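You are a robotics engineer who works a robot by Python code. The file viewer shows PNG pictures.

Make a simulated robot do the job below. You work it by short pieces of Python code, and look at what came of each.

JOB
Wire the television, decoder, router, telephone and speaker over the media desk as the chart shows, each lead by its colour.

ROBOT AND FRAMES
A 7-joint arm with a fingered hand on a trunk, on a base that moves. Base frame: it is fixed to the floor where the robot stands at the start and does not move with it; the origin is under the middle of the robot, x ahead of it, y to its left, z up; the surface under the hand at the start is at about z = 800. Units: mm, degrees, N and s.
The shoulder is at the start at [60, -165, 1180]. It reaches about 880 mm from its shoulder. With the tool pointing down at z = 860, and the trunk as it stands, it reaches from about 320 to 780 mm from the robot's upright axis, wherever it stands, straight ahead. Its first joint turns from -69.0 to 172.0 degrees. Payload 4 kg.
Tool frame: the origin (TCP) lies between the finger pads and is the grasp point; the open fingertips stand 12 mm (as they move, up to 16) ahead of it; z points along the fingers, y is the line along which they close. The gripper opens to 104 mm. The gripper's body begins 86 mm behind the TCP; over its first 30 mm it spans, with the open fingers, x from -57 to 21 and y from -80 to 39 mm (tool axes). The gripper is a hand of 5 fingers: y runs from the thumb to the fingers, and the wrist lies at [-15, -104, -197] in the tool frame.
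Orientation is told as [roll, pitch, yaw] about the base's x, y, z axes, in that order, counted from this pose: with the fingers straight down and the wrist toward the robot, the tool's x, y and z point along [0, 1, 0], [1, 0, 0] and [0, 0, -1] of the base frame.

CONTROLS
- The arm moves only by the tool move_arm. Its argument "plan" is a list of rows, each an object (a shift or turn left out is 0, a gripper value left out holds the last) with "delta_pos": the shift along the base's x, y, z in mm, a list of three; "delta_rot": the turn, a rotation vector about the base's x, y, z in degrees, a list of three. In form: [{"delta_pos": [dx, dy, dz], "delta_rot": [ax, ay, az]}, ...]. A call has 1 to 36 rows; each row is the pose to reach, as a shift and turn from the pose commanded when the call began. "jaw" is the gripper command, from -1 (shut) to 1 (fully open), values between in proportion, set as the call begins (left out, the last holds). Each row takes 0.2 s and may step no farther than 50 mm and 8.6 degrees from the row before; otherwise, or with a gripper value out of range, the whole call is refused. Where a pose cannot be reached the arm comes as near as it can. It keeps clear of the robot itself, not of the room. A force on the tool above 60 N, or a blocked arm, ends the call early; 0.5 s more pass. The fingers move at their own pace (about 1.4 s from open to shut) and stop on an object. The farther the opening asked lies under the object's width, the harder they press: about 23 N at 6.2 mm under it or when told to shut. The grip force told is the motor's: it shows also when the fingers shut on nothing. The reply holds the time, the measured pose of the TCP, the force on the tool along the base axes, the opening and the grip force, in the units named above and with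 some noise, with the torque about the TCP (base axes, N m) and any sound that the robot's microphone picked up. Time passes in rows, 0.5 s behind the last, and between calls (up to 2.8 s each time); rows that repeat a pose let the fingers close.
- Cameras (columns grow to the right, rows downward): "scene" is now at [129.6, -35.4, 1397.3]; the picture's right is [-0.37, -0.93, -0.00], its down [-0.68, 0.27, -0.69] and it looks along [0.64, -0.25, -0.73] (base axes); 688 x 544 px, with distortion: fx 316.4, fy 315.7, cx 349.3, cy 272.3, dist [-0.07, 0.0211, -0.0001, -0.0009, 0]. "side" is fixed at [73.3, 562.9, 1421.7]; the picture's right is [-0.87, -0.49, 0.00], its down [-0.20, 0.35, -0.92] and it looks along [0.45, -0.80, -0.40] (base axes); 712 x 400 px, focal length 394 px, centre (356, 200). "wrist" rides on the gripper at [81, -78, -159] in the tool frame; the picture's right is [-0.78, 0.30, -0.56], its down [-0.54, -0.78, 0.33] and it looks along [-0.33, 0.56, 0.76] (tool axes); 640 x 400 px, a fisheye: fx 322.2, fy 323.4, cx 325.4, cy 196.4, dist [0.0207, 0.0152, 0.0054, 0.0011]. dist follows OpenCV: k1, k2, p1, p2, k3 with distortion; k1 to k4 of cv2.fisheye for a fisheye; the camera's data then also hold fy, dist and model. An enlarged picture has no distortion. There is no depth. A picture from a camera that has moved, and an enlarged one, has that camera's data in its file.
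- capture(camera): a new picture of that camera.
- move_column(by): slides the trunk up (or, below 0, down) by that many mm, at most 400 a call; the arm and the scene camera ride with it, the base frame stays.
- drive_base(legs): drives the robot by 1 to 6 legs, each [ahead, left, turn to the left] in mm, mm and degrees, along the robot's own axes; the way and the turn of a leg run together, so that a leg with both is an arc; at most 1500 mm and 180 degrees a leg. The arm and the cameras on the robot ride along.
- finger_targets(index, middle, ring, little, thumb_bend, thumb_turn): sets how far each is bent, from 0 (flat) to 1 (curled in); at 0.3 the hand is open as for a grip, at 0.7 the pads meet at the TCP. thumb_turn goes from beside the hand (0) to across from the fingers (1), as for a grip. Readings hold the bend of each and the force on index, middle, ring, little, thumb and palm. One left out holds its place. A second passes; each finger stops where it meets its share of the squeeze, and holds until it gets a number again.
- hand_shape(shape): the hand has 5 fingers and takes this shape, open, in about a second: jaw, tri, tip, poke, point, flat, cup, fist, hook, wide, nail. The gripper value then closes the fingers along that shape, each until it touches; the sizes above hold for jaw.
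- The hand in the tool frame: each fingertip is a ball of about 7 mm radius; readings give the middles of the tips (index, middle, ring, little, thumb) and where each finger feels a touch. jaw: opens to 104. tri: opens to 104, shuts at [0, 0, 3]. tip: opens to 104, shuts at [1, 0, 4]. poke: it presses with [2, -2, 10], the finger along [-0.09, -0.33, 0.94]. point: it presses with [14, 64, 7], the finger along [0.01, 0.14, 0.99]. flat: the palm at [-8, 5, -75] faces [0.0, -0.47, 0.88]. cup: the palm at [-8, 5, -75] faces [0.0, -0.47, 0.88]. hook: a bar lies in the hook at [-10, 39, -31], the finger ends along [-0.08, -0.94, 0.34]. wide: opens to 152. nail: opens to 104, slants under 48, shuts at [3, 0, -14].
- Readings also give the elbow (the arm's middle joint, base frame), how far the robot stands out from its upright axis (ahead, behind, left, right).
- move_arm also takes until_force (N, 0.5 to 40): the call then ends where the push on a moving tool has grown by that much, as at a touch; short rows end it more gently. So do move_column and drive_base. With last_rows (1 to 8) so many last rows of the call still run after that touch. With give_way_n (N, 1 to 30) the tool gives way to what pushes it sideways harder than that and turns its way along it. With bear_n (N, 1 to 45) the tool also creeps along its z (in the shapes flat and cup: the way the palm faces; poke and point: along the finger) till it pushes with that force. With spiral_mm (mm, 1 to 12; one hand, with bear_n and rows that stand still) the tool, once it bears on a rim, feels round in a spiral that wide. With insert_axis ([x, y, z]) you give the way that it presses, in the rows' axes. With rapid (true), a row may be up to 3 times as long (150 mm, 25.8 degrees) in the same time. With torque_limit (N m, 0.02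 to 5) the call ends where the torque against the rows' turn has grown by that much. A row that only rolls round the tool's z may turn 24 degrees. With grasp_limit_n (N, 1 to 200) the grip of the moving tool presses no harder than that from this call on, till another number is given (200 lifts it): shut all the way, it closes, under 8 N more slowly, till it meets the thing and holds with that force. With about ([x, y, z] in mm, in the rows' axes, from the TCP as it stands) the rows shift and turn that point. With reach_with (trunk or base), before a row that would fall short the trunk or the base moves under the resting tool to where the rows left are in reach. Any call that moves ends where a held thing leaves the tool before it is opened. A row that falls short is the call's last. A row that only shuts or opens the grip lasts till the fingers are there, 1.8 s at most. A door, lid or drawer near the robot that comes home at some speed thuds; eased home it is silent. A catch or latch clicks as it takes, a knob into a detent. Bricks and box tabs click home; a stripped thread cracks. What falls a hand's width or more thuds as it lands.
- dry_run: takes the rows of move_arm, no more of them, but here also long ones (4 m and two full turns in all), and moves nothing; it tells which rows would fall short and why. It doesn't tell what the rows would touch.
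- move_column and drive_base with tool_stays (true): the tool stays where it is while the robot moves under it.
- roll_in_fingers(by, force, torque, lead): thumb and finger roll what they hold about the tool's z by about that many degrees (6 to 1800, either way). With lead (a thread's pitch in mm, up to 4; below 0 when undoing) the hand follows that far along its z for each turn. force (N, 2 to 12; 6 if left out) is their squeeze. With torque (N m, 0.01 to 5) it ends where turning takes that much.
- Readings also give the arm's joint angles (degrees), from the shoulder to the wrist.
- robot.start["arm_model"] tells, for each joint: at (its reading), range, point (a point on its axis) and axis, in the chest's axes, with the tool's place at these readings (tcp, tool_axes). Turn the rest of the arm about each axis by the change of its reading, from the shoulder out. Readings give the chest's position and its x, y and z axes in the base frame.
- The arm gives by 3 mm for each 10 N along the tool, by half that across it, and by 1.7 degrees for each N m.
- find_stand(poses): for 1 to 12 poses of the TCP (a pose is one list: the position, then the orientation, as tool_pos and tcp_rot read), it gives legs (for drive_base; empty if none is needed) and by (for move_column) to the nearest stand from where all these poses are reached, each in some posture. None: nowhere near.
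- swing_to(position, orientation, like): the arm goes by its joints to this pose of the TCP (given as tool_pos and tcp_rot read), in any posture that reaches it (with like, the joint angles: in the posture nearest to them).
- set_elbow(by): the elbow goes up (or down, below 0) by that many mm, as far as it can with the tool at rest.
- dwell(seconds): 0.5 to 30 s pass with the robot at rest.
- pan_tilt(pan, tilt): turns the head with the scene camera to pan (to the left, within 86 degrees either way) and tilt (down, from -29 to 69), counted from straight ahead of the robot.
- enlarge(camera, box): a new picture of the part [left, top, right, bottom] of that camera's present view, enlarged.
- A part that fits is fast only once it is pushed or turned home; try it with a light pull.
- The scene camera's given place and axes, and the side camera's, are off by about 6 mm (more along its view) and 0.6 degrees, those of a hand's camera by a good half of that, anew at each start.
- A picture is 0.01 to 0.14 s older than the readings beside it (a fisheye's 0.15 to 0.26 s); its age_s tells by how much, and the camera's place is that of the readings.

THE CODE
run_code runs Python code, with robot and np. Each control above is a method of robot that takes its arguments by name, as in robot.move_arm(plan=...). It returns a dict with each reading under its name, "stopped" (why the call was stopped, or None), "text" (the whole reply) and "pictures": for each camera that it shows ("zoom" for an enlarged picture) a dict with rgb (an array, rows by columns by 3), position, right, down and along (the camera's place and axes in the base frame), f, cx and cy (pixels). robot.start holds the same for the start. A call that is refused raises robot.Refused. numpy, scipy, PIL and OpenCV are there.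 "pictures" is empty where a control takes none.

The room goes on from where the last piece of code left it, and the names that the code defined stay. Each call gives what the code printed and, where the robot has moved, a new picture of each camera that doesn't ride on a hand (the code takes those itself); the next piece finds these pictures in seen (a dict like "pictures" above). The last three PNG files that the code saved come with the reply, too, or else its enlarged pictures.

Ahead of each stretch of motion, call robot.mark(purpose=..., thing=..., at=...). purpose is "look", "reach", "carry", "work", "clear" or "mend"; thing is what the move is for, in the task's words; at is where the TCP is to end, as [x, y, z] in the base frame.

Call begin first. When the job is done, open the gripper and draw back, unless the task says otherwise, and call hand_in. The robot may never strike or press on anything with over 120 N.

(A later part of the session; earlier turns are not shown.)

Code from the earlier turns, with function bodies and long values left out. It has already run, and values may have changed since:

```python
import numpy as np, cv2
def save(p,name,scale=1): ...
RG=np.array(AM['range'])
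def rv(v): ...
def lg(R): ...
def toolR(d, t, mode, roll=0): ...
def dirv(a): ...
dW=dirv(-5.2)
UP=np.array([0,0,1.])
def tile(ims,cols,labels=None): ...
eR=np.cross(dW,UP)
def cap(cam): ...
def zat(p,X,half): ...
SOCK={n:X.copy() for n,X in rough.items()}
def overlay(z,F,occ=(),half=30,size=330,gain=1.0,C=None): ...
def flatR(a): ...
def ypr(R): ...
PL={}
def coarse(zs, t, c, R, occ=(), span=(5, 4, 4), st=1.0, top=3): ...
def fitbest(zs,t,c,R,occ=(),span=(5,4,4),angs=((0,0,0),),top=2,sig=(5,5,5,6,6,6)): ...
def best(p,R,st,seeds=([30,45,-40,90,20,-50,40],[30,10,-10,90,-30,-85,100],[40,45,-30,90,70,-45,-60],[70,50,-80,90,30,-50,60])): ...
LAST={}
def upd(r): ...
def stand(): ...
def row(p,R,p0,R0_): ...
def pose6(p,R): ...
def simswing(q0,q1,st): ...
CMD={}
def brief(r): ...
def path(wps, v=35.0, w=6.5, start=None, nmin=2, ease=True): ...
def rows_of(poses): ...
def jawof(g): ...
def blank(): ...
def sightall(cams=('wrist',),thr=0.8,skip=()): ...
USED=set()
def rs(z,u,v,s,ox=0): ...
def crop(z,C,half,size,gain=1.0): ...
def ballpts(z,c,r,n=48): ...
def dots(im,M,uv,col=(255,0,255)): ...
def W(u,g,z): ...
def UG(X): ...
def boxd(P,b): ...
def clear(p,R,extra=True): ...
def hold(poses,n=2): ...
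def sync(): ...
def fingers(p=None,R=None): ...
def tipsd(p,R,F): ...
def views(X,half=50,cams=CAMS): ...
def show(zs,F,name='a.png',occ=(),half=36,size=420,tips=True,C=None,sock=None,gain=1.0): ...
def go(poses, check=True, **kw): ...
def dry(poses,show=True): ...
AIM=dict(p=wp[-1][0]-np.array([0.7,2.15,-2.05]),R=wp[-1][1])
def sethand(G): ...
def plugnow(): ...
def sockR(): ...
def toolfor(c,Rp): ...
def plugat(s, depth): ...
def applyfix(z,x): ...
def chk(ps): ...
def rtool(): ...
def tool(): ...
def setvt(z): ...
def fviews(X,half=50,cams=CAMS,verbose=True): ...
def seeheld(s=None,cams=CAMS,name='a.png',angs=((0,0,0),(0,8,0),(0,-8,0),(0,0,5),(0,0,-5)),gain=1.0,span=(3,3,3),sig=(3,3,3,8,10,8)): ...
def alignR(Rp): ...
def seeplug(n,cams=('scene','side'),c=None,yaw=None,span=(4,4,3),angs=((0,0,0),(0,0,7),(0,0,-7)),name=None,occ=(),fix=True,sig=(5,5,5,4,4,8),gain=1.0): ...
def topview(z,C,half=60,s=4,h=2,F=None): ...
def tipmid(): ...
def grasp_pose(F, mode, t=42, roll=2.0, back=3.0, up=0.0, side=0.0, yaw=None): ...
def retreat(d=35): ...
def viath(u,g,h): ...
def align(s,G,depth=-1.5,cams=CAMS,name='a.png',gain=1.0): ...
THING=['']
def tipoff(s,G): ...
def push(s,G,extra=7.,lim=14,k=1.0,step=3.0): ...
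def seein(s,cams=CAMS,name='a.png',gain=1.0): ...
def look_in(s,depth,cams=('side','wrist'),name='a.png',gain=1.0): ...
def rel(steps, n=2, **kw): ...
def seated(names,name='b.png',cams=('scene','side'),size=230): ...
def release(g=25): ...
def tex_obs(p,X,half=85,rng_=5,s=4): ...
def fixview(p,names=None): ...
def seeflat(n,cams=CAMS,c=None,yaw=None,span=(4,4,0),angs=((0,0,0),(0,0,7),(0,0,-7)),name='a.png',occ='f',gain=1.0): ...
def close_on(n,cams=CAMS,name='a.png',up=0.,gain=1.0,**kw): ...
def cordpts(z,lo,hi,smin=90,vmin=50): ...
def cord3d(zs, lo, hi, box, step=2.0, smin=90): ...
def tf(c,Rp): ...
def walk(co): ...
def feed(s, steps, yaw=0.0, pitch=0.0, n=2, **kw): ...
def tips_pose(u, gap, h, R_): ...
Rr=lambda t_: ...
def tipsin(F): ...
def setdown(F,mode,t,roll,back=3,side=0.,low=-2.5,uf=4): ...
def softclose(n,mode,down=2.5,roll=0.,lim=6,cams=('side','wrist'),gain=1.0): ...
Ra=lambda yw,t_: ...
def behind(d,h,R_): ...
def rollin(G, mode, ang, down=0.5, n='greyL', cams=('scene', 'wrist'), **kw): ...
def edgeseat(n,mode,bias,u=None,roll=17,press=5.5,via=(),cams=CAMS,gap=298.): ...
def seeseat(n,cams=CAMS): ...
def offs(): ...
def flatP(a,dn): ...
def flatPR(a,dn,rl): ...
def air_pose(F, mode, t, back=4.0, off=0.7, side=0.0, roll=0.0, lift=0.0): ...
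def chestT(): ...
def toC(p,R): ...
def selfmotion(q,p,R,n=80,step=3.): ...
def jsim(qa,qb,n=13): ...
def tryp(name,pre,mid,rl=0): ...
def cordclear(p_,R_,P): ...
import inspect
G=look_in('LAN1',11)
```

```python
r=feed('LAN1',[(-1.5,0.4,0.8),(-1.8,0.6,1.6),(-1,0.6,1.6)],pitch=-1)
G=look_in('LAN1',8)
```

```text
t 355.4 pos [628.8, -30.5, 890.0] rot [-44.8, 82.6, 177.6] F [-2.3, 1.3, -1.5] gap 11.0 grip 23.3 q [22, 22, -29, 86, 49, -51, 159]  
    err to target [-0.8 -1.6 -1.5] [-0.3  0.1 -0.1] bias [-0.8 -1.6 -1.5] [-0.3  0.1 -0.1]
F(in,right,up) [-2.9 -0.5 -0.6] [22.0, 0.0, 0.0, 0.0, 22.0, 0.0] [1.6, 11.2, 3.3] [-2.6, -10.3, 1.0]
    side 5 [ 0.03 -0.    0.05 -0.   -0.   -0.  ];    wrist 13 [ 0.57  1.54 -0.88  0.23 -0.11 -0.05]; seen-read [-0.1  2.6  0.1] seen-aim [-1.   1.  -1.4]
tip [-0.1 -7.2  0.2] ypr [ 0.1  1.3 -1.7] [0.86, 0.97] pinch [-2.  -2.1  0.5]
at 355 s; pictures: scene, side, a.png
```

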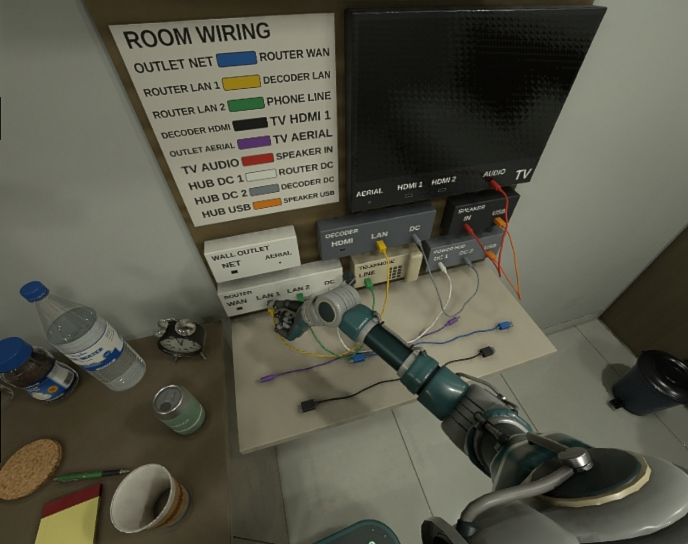

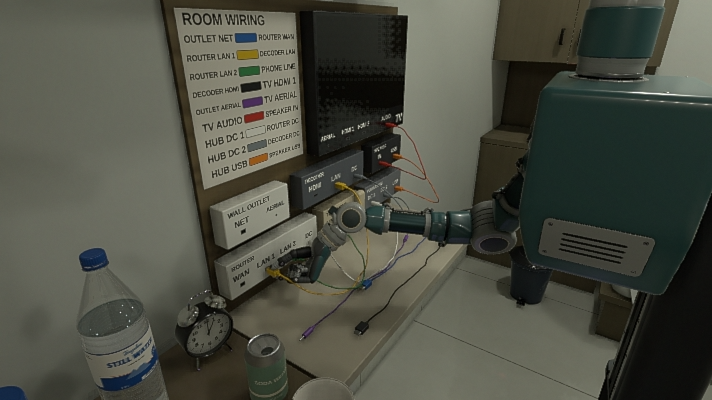

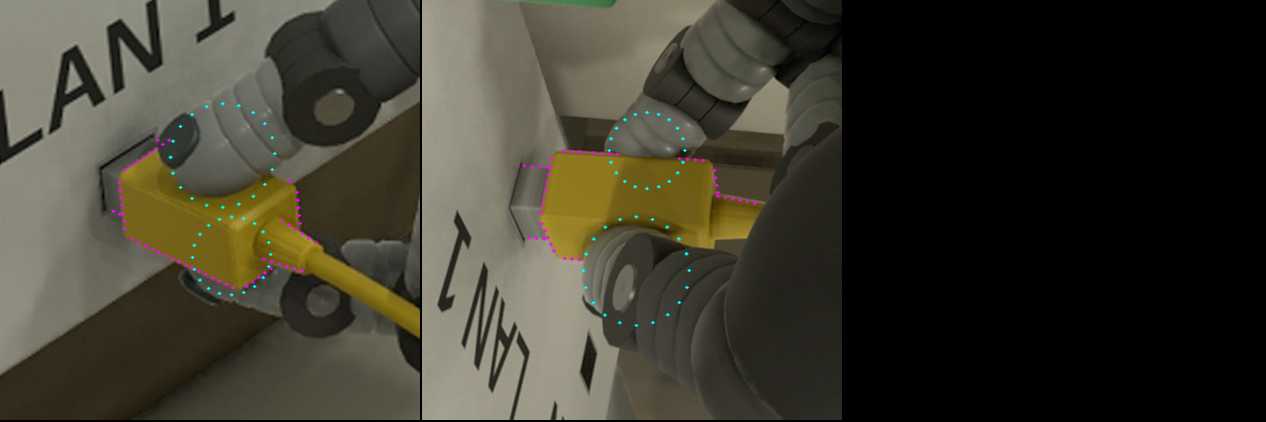

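```python
r=feed('LAN1',[(1.5,0,0.4),(3.5,0,0.7),(6,0,0.9),(8.5,0,1),(11,0,1)],until_force=14)
G=look_in('LAN1',12)
```

```text
t 357.1 pos [631.3, -30.9, 890.5] rot [-46.9, 82.2, 175.7] F [-6.9, 0.0, 1.3] gap 11.0 grip 23.0 q [22, 21, -29, 85, 50, -51, 158] STOP stopped in row 6: the force on the tool changed by as much as was asked; the commanded pose now lies on the row's line, as far along as the tool got
    err to target [-9.3 -1.1 -2. ] [0.  0.5 0.1] bias [0. 0. 0.] [0. 0. 0.]
F(in,right,up) [-6.9  0.6  1.3] [21.2, 0.0, 0.1, 0.0, 24.0, 0.0] [1.6, 11.2, 3.3] [-3.6, -9.7, 1.6]
    side 5 [ 0.03 -0.    0.05 -0.   -0.   -0.  ];    wrist 12 [ 0.58  2.07 -0.16  0.06 -0.01 -0.03]; seen-read [-0.6  2.6 -0.9] seen-aim [-0.6  2.6 -0.9]
tip [-0.3 -8.6  0.3] ypr [ 0.7  2.2 -0.9] [0.93, 0.93] pinch [-1.6 -1.7  0.1]
at 357 s; pictures: scene, side, a.png
```

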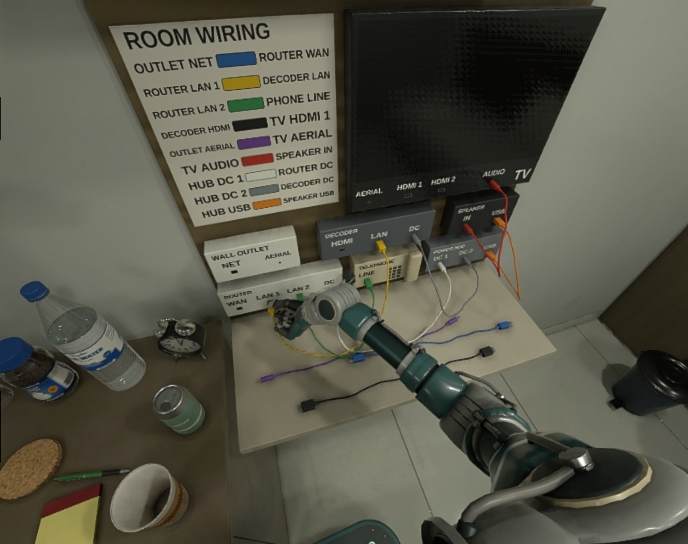

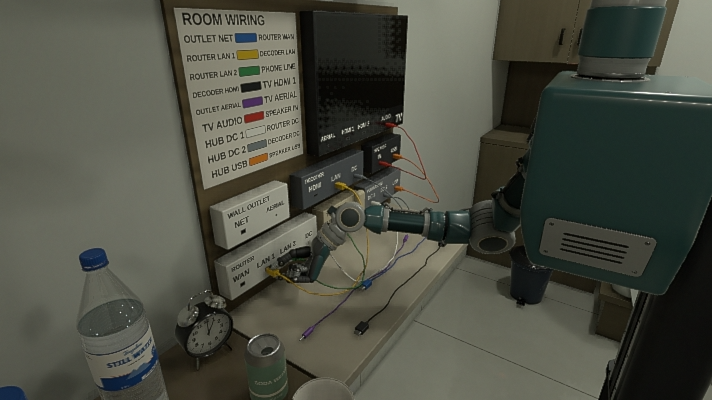

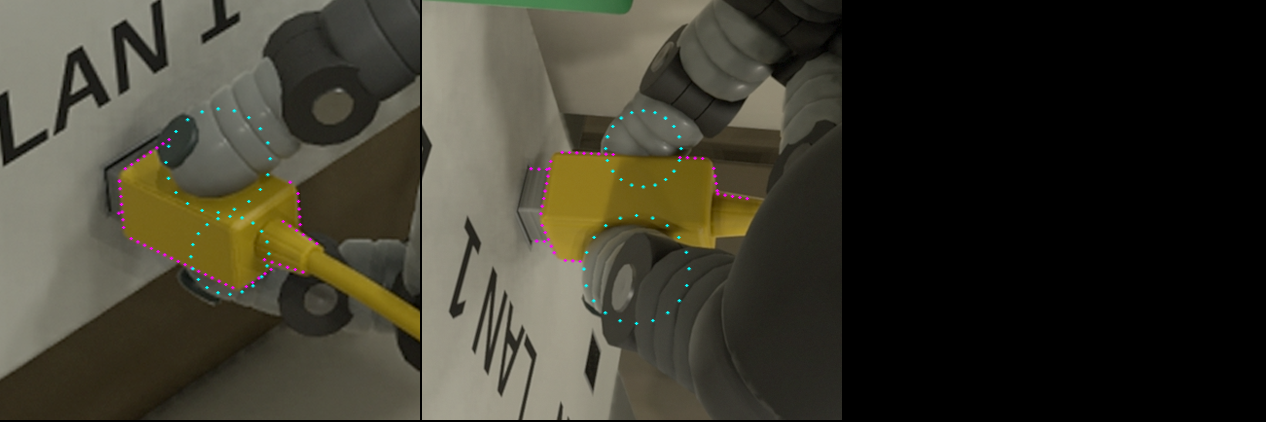

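```python
Q=rv(eR*-6); print(clear(AIM['p'],Q@AIM['R']))
r=feed('LAN1',[(-1.5,0.2,0),(-1.5,0.2,0),(1,0.2,0.2),(3.5,0.2,0.3),(6,0.2,0.4),(8,0.2,0.4)],pitch=-6,until_force=13)
G=look_in('LAN1',12)
```

```text
(11.7, 'router', 54.1)
t 359.1 pos [633.1, -29.9, 892.0] rot [-47.4, 75.9, 175.6] F [-7.3, -0.8, 4.1] gap 11.1 grip 23.3 q [25, 21, -29, 83, 52, -58, 160] STOP stopped in row 8: the force on the tool changed by as much as was asked; the commanded pose now lies on the row's line, as far along as the tool got
    err to target [-6.3  1.9 -1.1] [0.1 0.3 0.4] bias [0. 0. 0.] [0. 0. 0.]
F(in,right,up) [-16.5   1.8   1.1] [20.7, 0.0, 0.0, 0.1, 24.9, 0.0] [0.9, 11.8, 2.7] [-5.0, -10.3, 0.8]
    side 5 [ 0.03 -0.    0.05 -0.   -0.   -0.  ];    wrist 8 [ 1.18  1.38  0.17 -0.02  0.04 -0.02]; seen-read [-1.3  1.5 -1.5] seen-aim [-1.3  1.5 -1.5]
tip [-0.3 -8.7  0.5] ypr [ 0.3  1.4 -2. ] [0.89, 1.0] pinch [-1.8 -1.8  0.6]
at 359 s; pictures: scene, side, a.png
```

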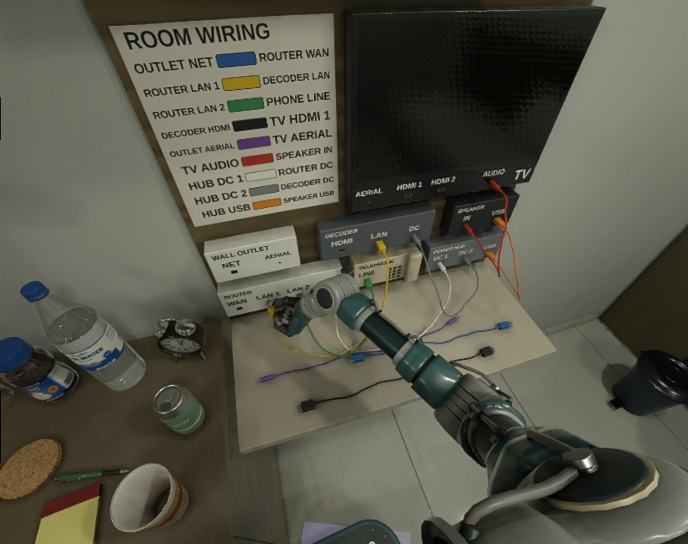

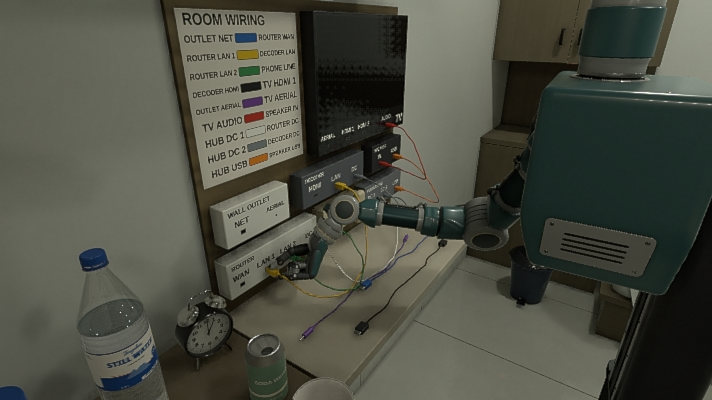

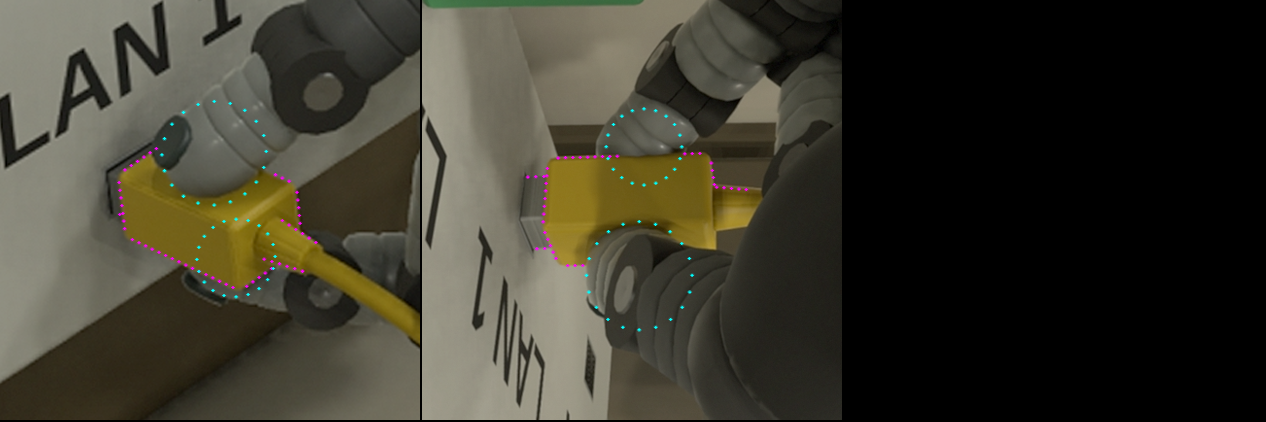

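```python
code='''
def feed(s,steps,yaw=0.,pitch=0.,roll=0.,n=2,**kw):
    # steps (in,right,up) from the aim; yaw (nose to the left), pitch (nose up), roll (top to the right) turn about the socket's mouth over the first two steps
    CMD.update(AIM); p_,R_=AIM['p'],AIM['R']; ps=[]; piv=p_+(SOCK[s]-tool()[0])
    for i,(a_,b_,c_) in enumerate(steps):
        k=min(1,(i+1)/min(2,len(steps))); Q=rv((UP*yaw+eR*pitch+dW*roll)*k)
        ps.append((piv+Q@(p_-piv)+dW*a_+eR*b_+UP*c_,Q@R_))
    r=go(hold(ps,n),check=kw.pop('check',False),**kw); f_=np.array(r.get('mean force',r['contact_force'])); FT=r['fingertips']
    print('F(in,right,up)',np.round([f_@dW,f_@eR,f_[2]],1),r['finger forces'],FT[0],FT[4],'T',r['ft_torque']); return r
'''
open('lib28.py','w').write(code); exec(code)
r=feed('LAN1',[(0,0.2,1.5),(0.5,0.3,2.6),(2,0.3,3.2),(4,0.3,3.6),(5.5,0.3,3.8)],roll=4,check=True)
G=look_in('LAN1',11)
```

```text
t 360.6 pos [633.3, -30.8, 890.6] rot [-61.1, 75.0, 162.6] F [-12.6, 0.5, -0.8] gap 11.1 grip 22.7 q [24, 20, -27, 81, 57, -57, 157]  
    err to target [-5.3 -0.1 -4.9] [-0.4  0.5  0.3] bias [-5.3 -0.1 -4.9] [-0.4  0.5  0.3]
F(in,right,up) [-12.7   0.8  -1.4] [22.2, 0.0, 0.1, 0.0, 21.6, 0.1] [0.9, 11.8, 2.7] [-5.9, -9.0, 0.8] T [0.06, 0.05, -0.06]
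    side 5 [ 0.03 -0.    0.05 -0.   -0.   -0.  ];    wrist 8 [ 1.06  1.58  0.01 -0.01  0.05 -0.03]; seen-read [-0.5  2.   0.1] seen-aim [-5.8  1.9 -4.8]
tip [-0.4 -8.9  0.5] ypr [ 0.6  1.3 -1.7] [0.93, 0.97] pinch [-1.4 -1.6  0.5]
at 361 s; pictures: scene, side, a.png
```

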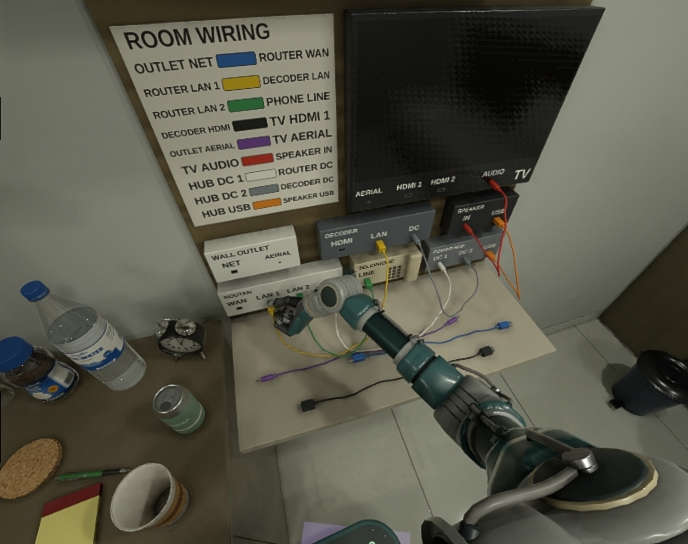

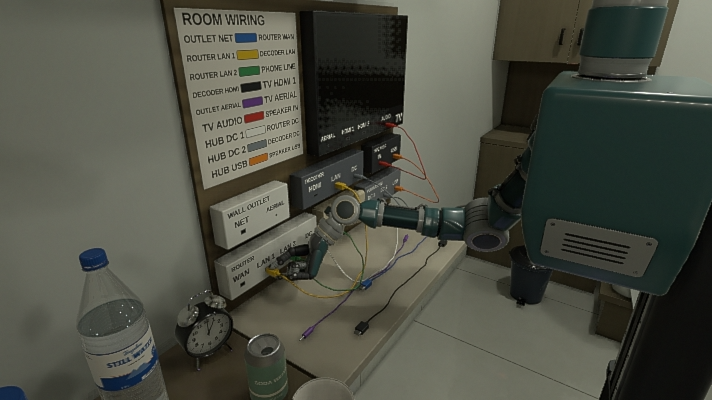

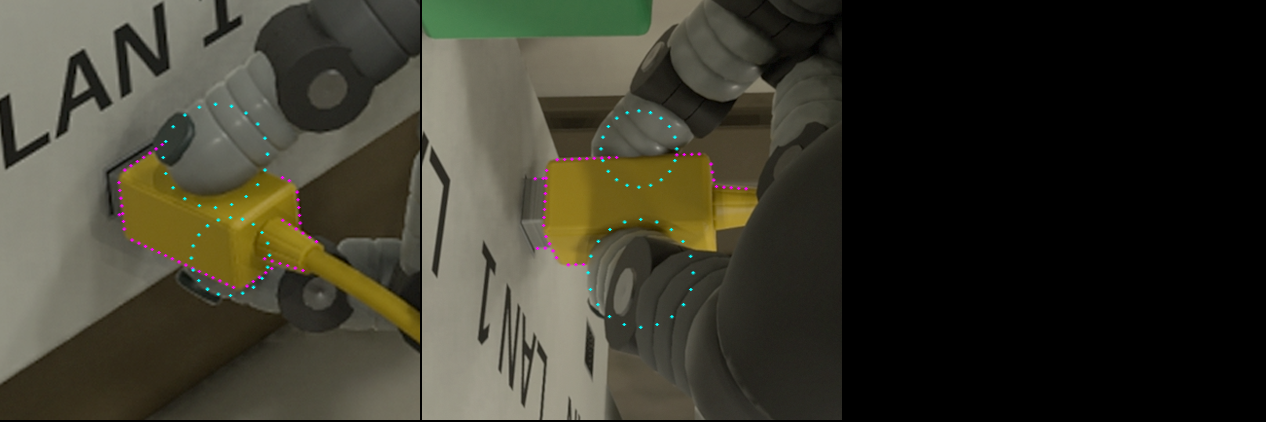

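```python
r=feed('LAN1',[(1.5,0.1,1.2),(3,0.2,2.2),(4.5,0.3,2.9),(6,0.3,3.3)],roll=2,check=True)
G=look_in('LAN1',11)
```

```text
t 361.9 pos [637.4, -31.8, 891.9] rot [-67.7, 74.2, 155.9] F [-17.2, 1.8, -3.8] gap 11.1 grip 23.2 q [25, 20, -26, 80, 59, -56, 155]  
    heard snap
    err to target [-7.1 -0.2 -6.7] [-0.5  0.8 -0. ] bias [-7.1 -0.2 -6.7] [-0.5  0.8 -0. ]
F(in,right,up) [-16.5  -0.2  -3.2] [23.0, 0.0, 0.0, 0.0, 20.0, 0.1] [0.8, 11.2, 4.2] [-5.9, -9.0, 0.8] T [0.01, 0.13, -0.18]
    side 5 [ 0.03 -0.    0.06 -0.   -0.   -0.  ];    wrist 7 [ 0.22  0.94 -0.48 -0.02  0.01 -0.01]; seen-read [-0.2  2.4 -0.5] seen-aim [-7.3  2.2 -7.2]
tip [ -0.5 -13.2   0.5] ypr [ 0.6  0.4 -1.7] [0.91, 0.97] pinch [-0.8 -1.3  1.1]
at 362 s; pictures: scene, side, a.png
```

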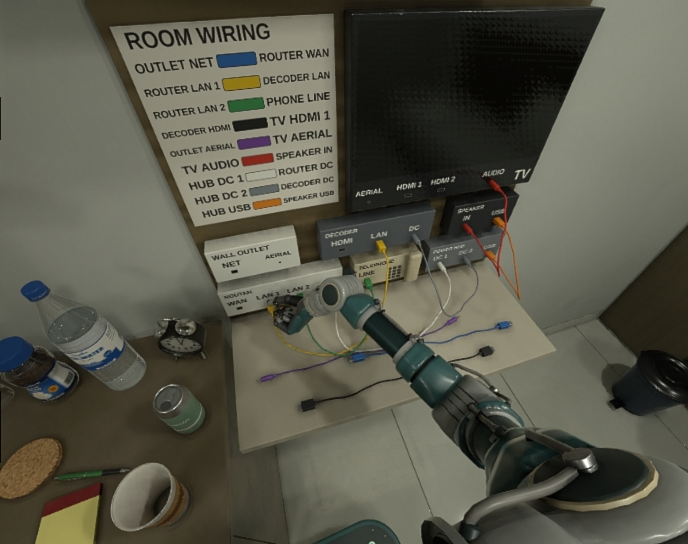

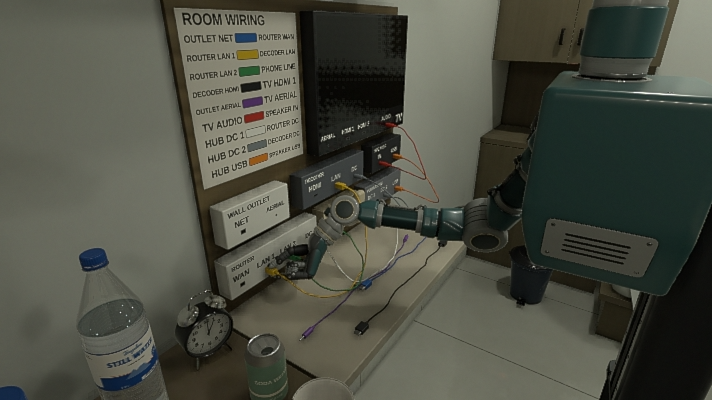

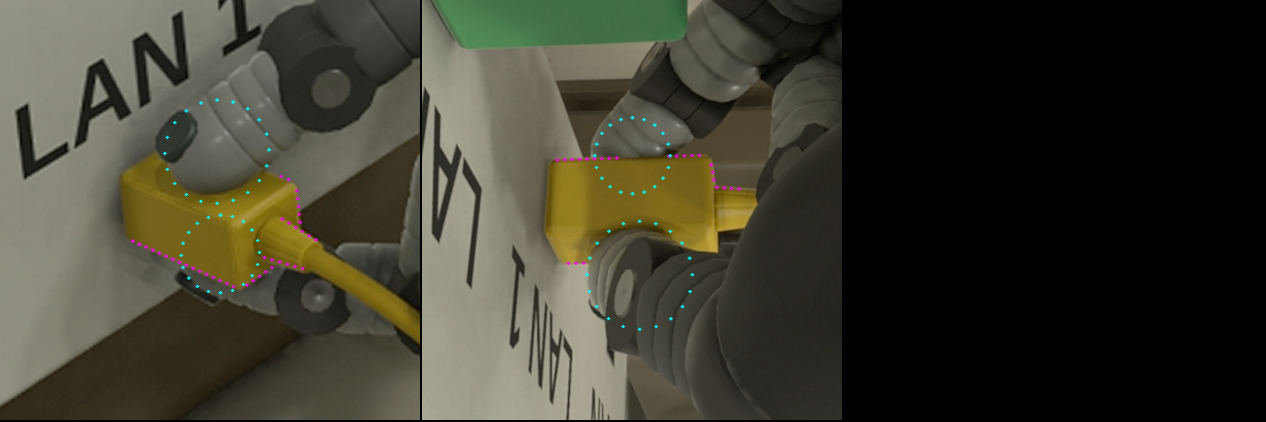

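```python
r=feed('LAN1',[(-4,0,-1.5),(-8.5,0,-3.3),(-12,0,-4.3)],n=2)
G=look_in('LAN1',13)
```

```text
t 363.0 pos [636.4, -30.5, 890.7] rot [-68.9, 74.8, 154.5] F [0.5, 0.7, -3.4] gap 10.9 grip 23.2 q [23, 20, -26, 82, 58, -55, 156]  
    err to target [ 3.9  0.1 -3.6] [-0.5  0.2 -0.3] bias [ 3.9  0.1 -3.6] [-0.5  0.2 -0.3]
F(in,right,up) [ 0.7 -0.4 -3.7] [24.0, 0.0, 0.0, 0.0, 20.0, 0.1] [0.8, 11.2, 4.2] [-4.0, -10.0, 0.9] T [-0.07, 0.04, -0.05]
    side 5 [ 0.03 -0.    0.05 -0.   -0.   -0.  ];    wrist 8 [ 0.12  1.06 -0.86 -0.02  0.   -0.  ]; seen-read [-1.   1.7  0.6] seen-aim [ 2.9  1.8 -3. ]
tip [ -0.6 -13.2   0.5] ypr [ 0.8 -0.1 -0.7] [0.86, 1.0] pinch [-1.8 -1.5  1. ]
at 363 s; pictures: scene, side, a.png
```

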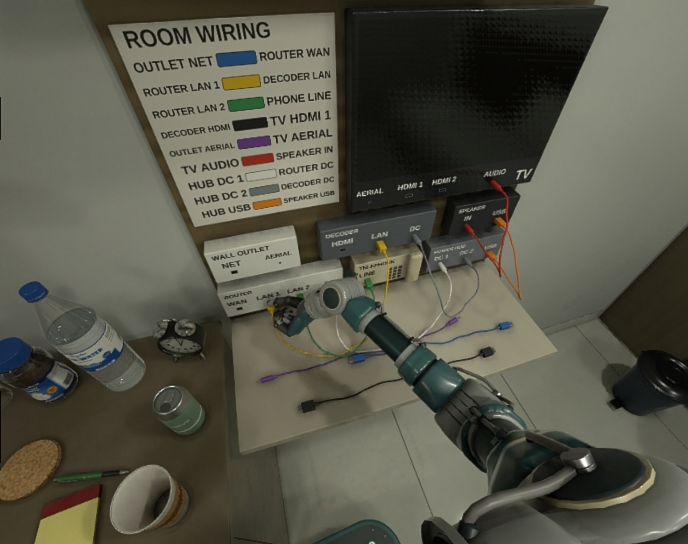

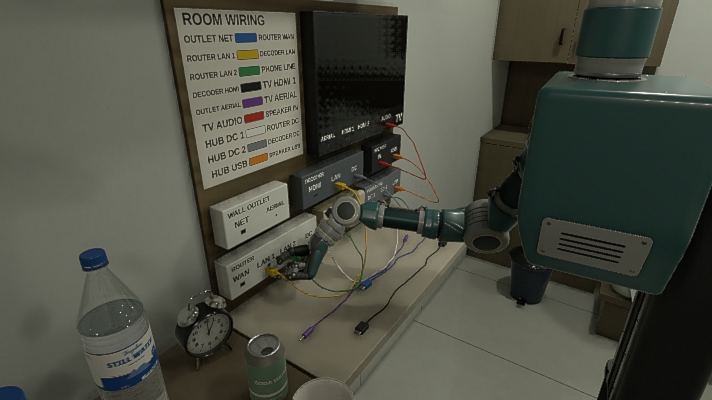

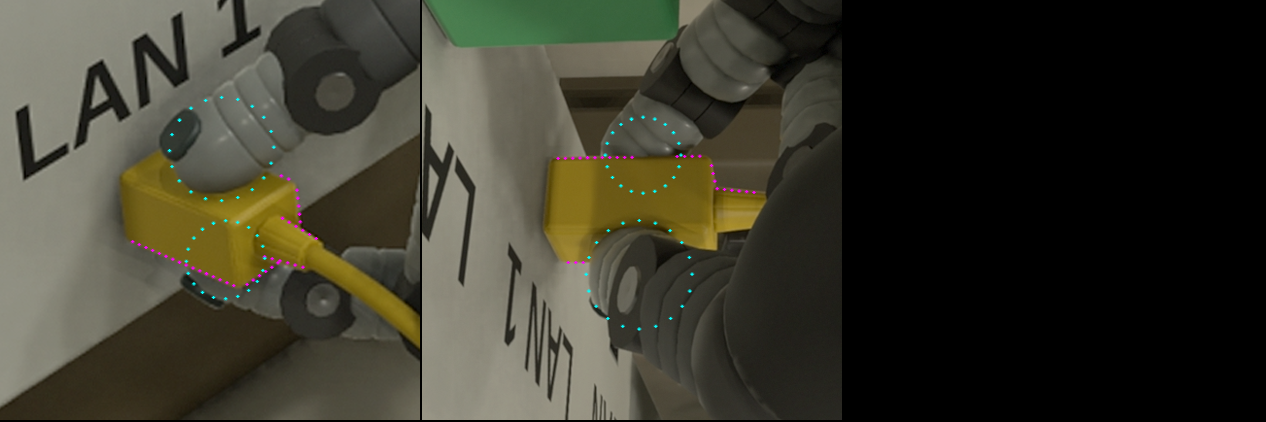

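```python
r=feed('LAN1',[(-1.5,0,-1),(-2.8,0,-1.6)],n=2)
G=look_in('LAN1',13)
sc=cap('scene'); sd=cap('side'); wr=cap('wrist')
save(tile([zat(sc,W(30,90,870),130)['rgb'],zat(sd,W(30,90,870),130)['rgb']],2),'b.png'); save(wr,'c.png',1.5)
```

```text
t 363.9 pos [634.9, -31.9, 891.2] rot [-69.7, 75.0, 153.7] F [6.7, 1.3, -3.0] gap 10.8 grip 22.8 q [23, 20, -26, 82, 58, -55, 156]  
    err to target [ 5.1 -1.6 -1.5] [-0.4 -0.1 -0.3] bias [ 5.1 -1.6 -1.5] [-0.4 -0.1 -0.3]
F(in,right,up) [ 6.1 -1.4 -2.5] [22.9, 0.0, 0.0, 0.0, 20.1, 0.1] [1.1, 11.6, 3.5] [-4.0, -10.0, 0.9] T [-0.01, 0.02, 0.0]
    side 5 [ 0.03 -0.    0.05 -0.   -0.   -0.  ];    wrist 8 [ 0.89  0.86  0.04  0.03  0.08 -0.04]; seen-read [-0.3  3.2  0.4] seen-aim [ 4.8  1.6 -1.1]
tip [ -0.5 -13.    0.4] ypr [ 0.7 -1.2 -0.2] [0.9, 1.0] pinch [-2.7 -1.8  0.6]
at 364 s; pictures: scene, side, a.png, b.png, c.png
```

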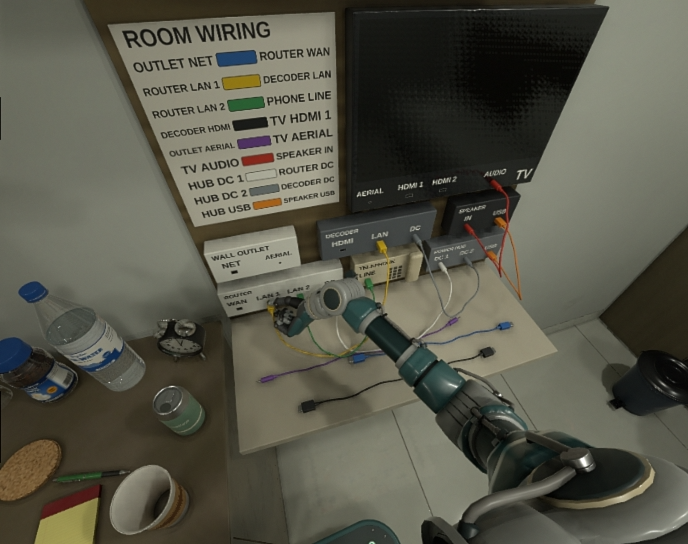

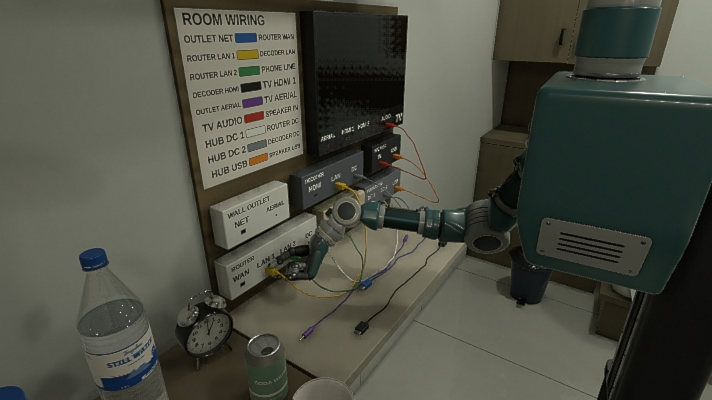

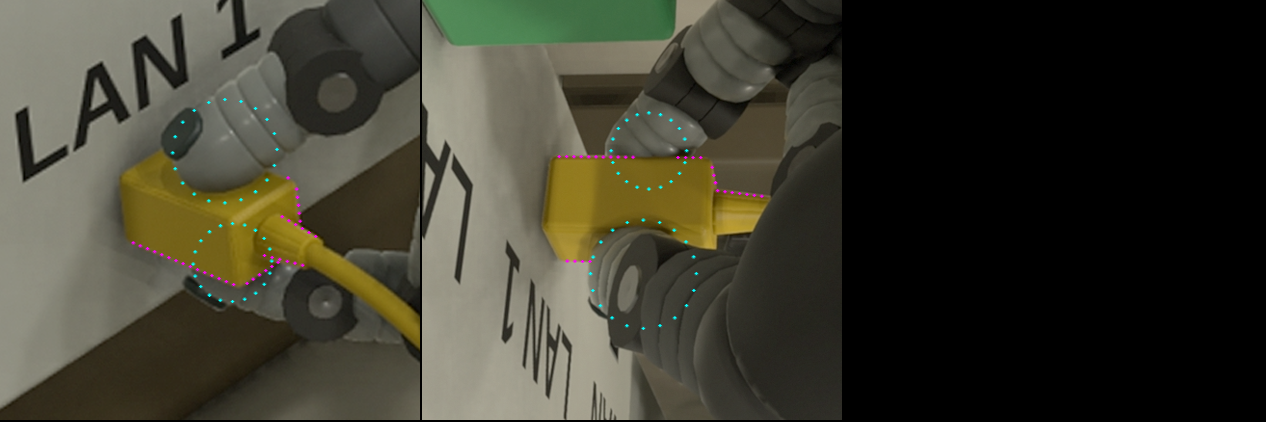

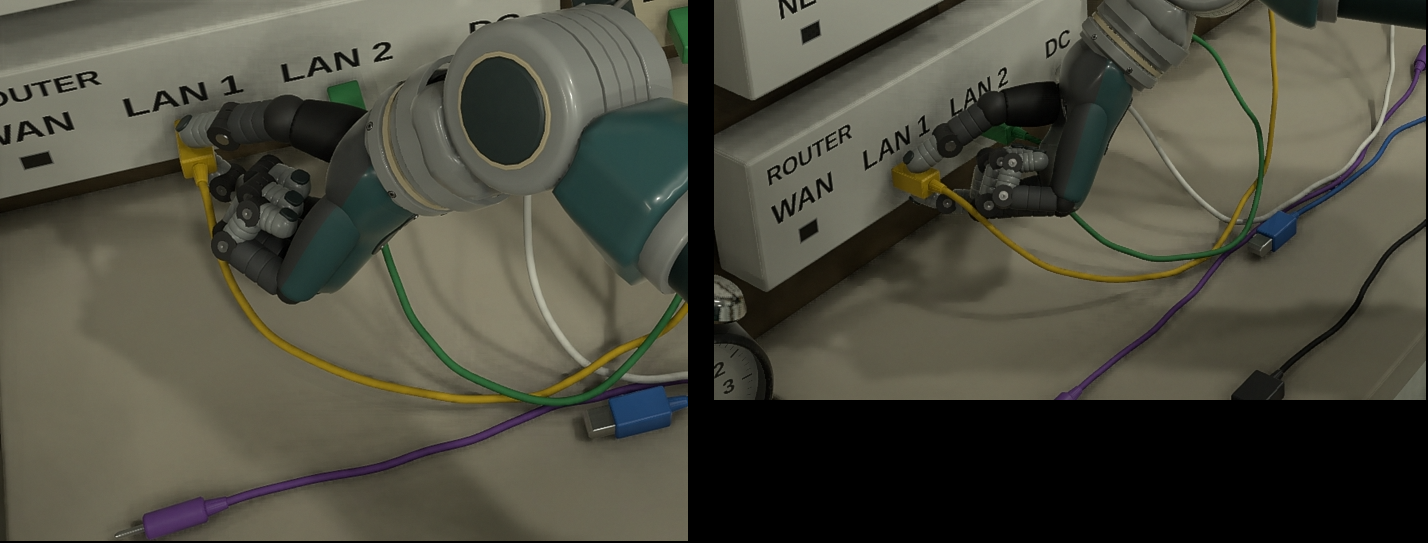

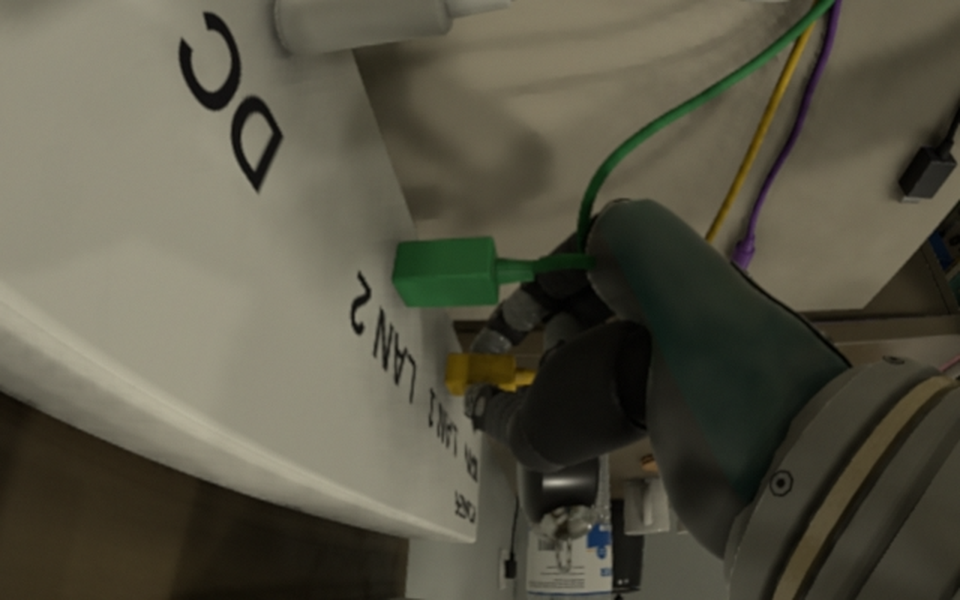

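```python
USED.add('LAN1'); print(PL.keys())
F=seeflat('blueL',('scene','side'),c=W(150,170,806),span=(12,12,0),occ=(),name='a.png')
sc=cap('scene'); sd=cap('side'); C=F['c']
z1=zat(sc,C,70); z2=zat(sd,C,70)
save(tile([topview(z1,C,70,4.5),topview(z2,C,70,4.5)],2),'b.png')
save(tile([z1['rgb'],z2['rgb']],2),'c.png')
```

```text
dict_keys(['greenL', 'whiteL', 'yellowL', 'orangeL', 'purpleL', 'blueL', 'greyL', 'blackL', 'redL', 'whiteR', 'greenR', 'yellowR', 'orangeR', 'purpleR', 'blueR', 'greyR', 'blackR', 'redR'])
    scene 6 [ 0.    0.01 -0.01 -0.    0.    0.01];    side 6 [ 0.01  0.01  0.01 -0.    0.    0.01]; seen-read [-0.3  3.2  0.4] seen-aim [ 4.8  1.6 -1.1]
blueL u,gap,z [151.  169.4 806.5] ypr [83.9  1.   0.4] desk 799.7 [0.99, 0.88] sd [0.07 0.07 0.09 0.72 0.35 0.25]
at 364 s; pictures: a.png, b.png, c.png
```

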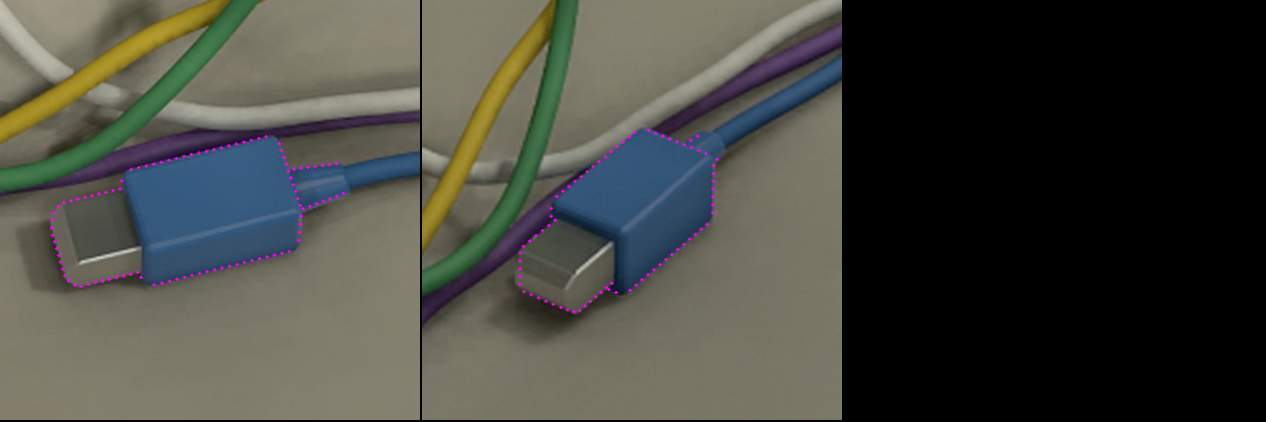

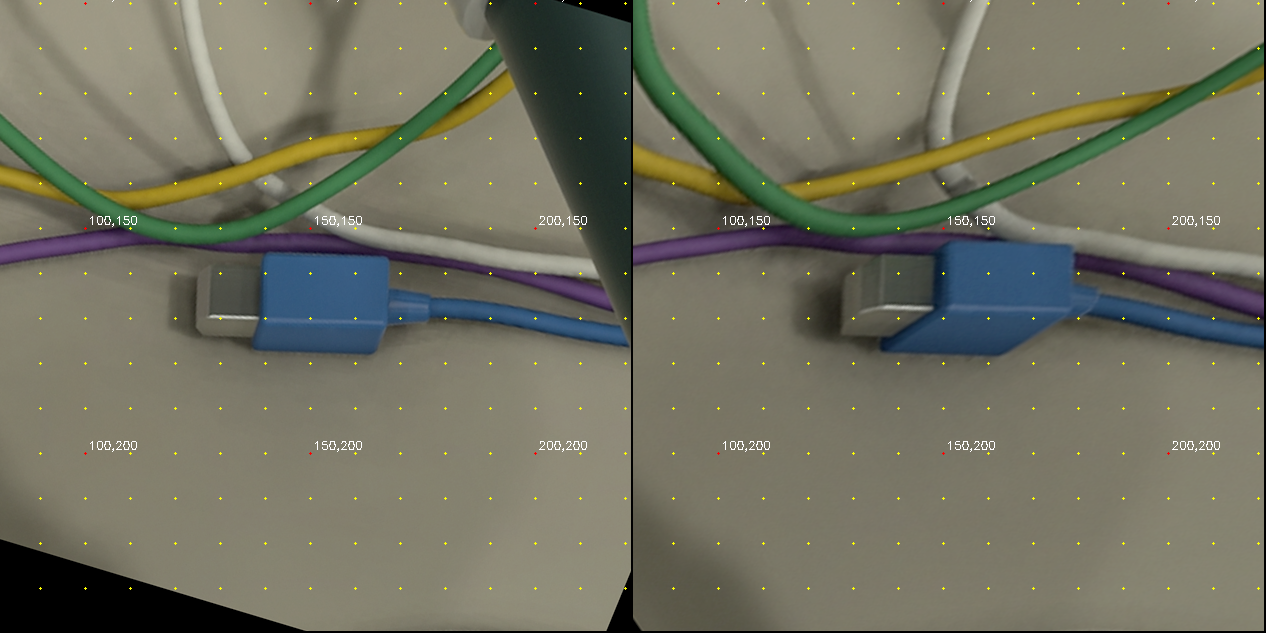

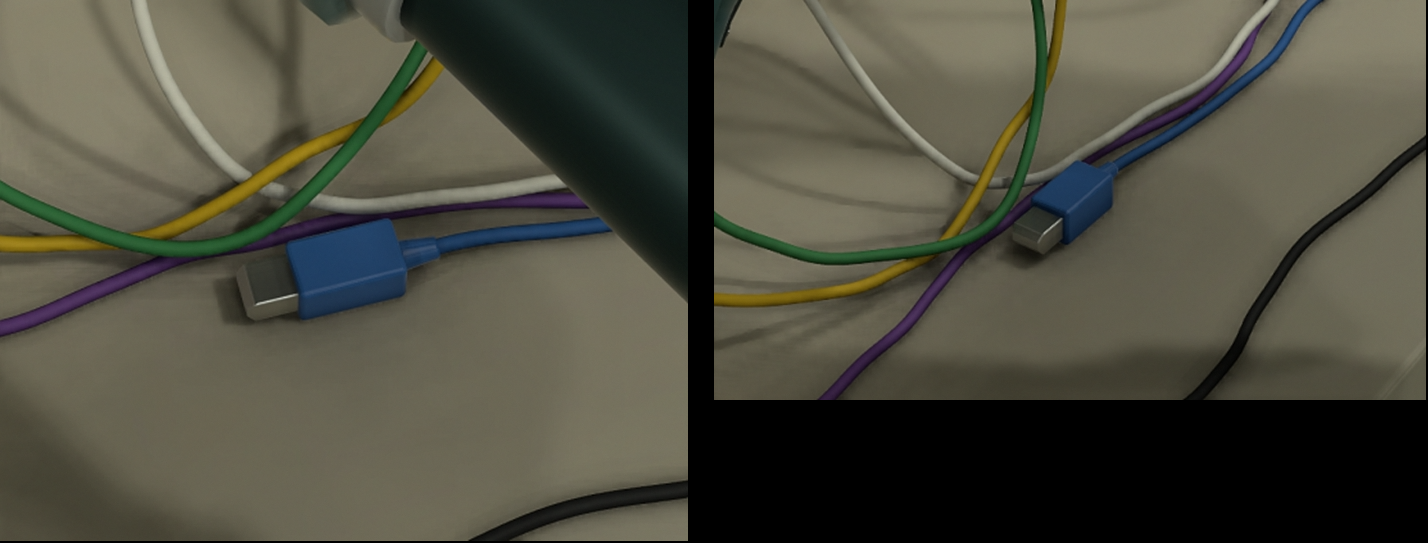

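```python
F=seeflat('blackL',('scene','side'),c=W(8,248,806),span=(10,10,0),occ=(),name='a.png')
gp=grasp_pose(F,'A',t=42,back=4,up=.1); hv=(gp[0]+UP*20,gp[1])
CMD.update(AIM); p_,R_=AIM['p']+dW*3,AIM['R']
wp=[(p_+eR*16-dW*13+UP*1,R_),(p_+eR*24-dW*34+UP*26,R_),(W(15,130,945),rv(UP*25)@rv(dW*-25)@R_),(W(18,225,880),toolR(dirv(ypr(F['R'])[0]-10),42,'A',8)),hv]
ps=path(wp,v=26,w=7,start=(p_,R_)); chk(ps[3:]); print([clear(a,b) for a,b in ps[:5]]); dry(ps)
print(np.linalg.norm(lg(R_@hv[1].T)), [round(float(np.linalg.norm(lg(a[1]@hv[1].T)))) for a in wp])
# the carry that follows
HR=gp[1].T@F['R']; Hc=gp[1].T@(F['c']-gp[0])
cw=[tf(F['c']+UP*25,F['R']),tf(W(70,190,930),flatR(50)),tf(W(150,80,1012),flatR(3)),tf(SOCK['DHDMI']-dW*15,sockR())]
ps2=path(cw,v=45,w=14,start=gp,ease=False); chk(ps2); dry(ps[1::2]+[gp]+ps2)
```

```text
scene 6 [ 0.    0.01 -0.01 -0.    0.    0.01];    side 6 [ 0.01  0.01  0.01 -0.    0.    0.01]; seen-read [-0.3  3.2  0.4] seen-aim [ 4.8  1.6 -1.1]
blackL u,gap,z [  8.8 248.1 805.5] ypr [85.5  0.4  0.4] desk 799.6 [0.98, 0.96] sd [0.05 0.05 0.08 0.66 0.31 0.2 ]
rows 22 min clearance (48.0, 'plugDLAN') desk 32.1
[(12.2, 'plugLAN1', 53.9), (20.7, 'plugLAN1', 66.3), (34.8, 'plugLAN2', 83.6), (48.0, 'plugDLAN', 94.9), (56.0, 'plugDLAN', 102.6)]
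dry: 25 every row is in reach
131.22325756004523 [131, 131, 102, 12, 0]
rows 9 min clearance (18.8, 'dec') desk 54.6
dry: 22 every row is in reach
at 364 s; pictures: scene, side, a.png
```

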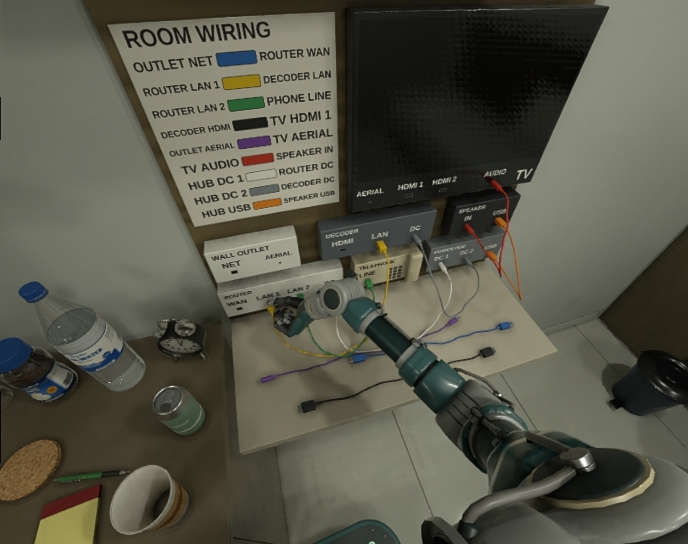

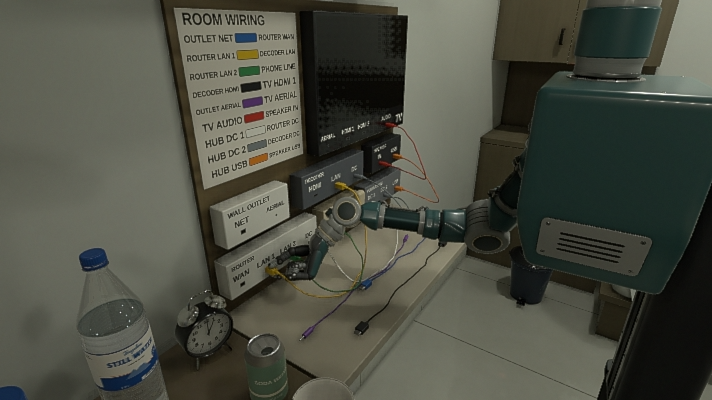

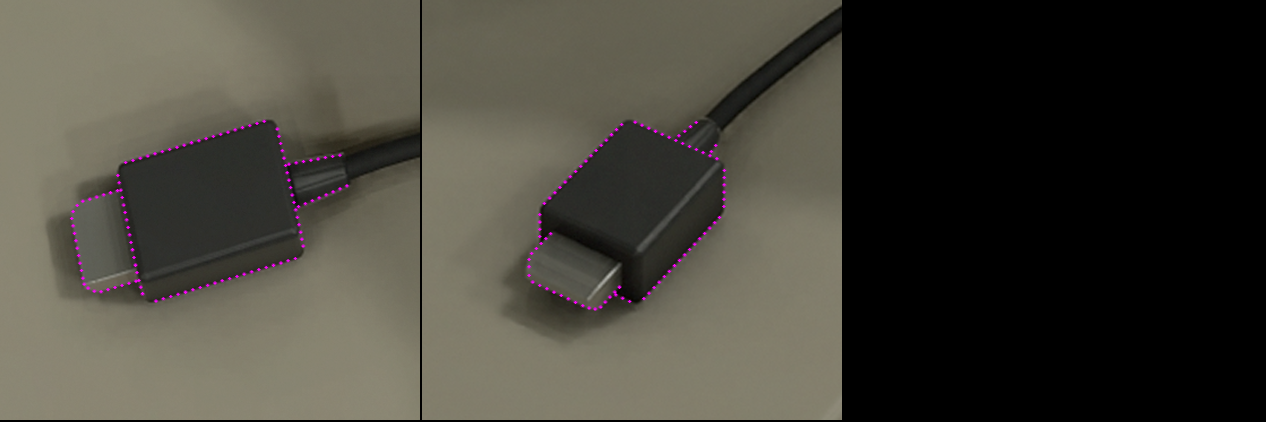

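```python
robot.mark(purpose='clear',thing='yellow lead, plug in router LAN 1',at=wp[1][0].round().tolist())
CMD.update(AIM); go([(AIM['p']+dW*3,AIM['R'])]*2,jaw=jawof(23),check=False)
p_,R_=AIM['p'],AIM['R']
wp=[(p_+eR*16-dW*13+UP*1,R_),(p_+eR*24-dW*34+UP*22,R_),(W(10,125,925),rv(UP*25)@rv(dW*-25)@R_),(W(16,230,865),toolR(dirv(ypr(F['R'])[0]-10),42,'A',8)),hv]
ps=path(wp,v=26,w=7.5); chk(ps[2:])
THING[0]='black lead, plug'
robot.mark(purpose='reach',thing='black lead, left plug',at=gp[0].round().tolist())
r=go(hold(ps,2),jaw=jawof(31))
F=seeflat('blackL')
sc=cap('scene'); sd=cap('side')
save(tile([zat(sc,W(80,110,850),150)['rgb'],zat(sd,W(80,110,850),150)['rgb']],2),'b.png')
```

```text
t 364.8 pos [636.4, -32.3, 893.0] rot [-69.5, 75.0, 154.0] F [0.1, 0.2, 0.1] gap 23.2 grip 0.0 q [23, 20, -26, 81, 59, -55, 156]  
    err to target [ 3.7 -1.7  0.3] [-0.4 -0.1 -0.2] bias [ 3.7 -1.7  0.3] [-0.4 -0.1 -0.2]
rows 21 min clearance (37.6, 'plugLAN2') desk 32.1
t 370.2 pos [403.3, -49.8, 831.0] rot [42.3, 0.3, -4.4] F [-0.5, 0.1, -0.5] gap 30.9 grip 0.1 q [11, 53, -60, 113, -2, -25, 103]  
    err to target [ 1.6 -1.1 -0.3] [ 0.3 -0.3  0.1] bias [ 1.6 -1.1 -0.3] [ 0.3 -0.3  0.1]
    scene 6 [-0.02  0.02  0.05 -0.   -0.    0.  ];    side 6 [ 0.01  0.01  0.   -0.    0.    0.01];    wrist 5 [-0.71 -0.53  0.16  0.02 -0.04 -0.02]; seen-read [ 0.2  1.  -1.7] seen-aim [ 1.8 -0.  -2. ]
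blackL u,gap,z [  8.8 248.1 805.4] ypr [85.6  0.9  0.1] desk 799.5 [0.97, 0.94, 0.93] sd [0.04 0.05 0.07 0.69 0.32 0.2 ]
   tips in plug frame [array([ -3.2, -25. ,  21.3]), array([-4.2, 21.7, 21.1])] clear (166.2, 'plugLAN2', 29.9)
at 370 s; pictures: scene, side, a.png, b.png
```

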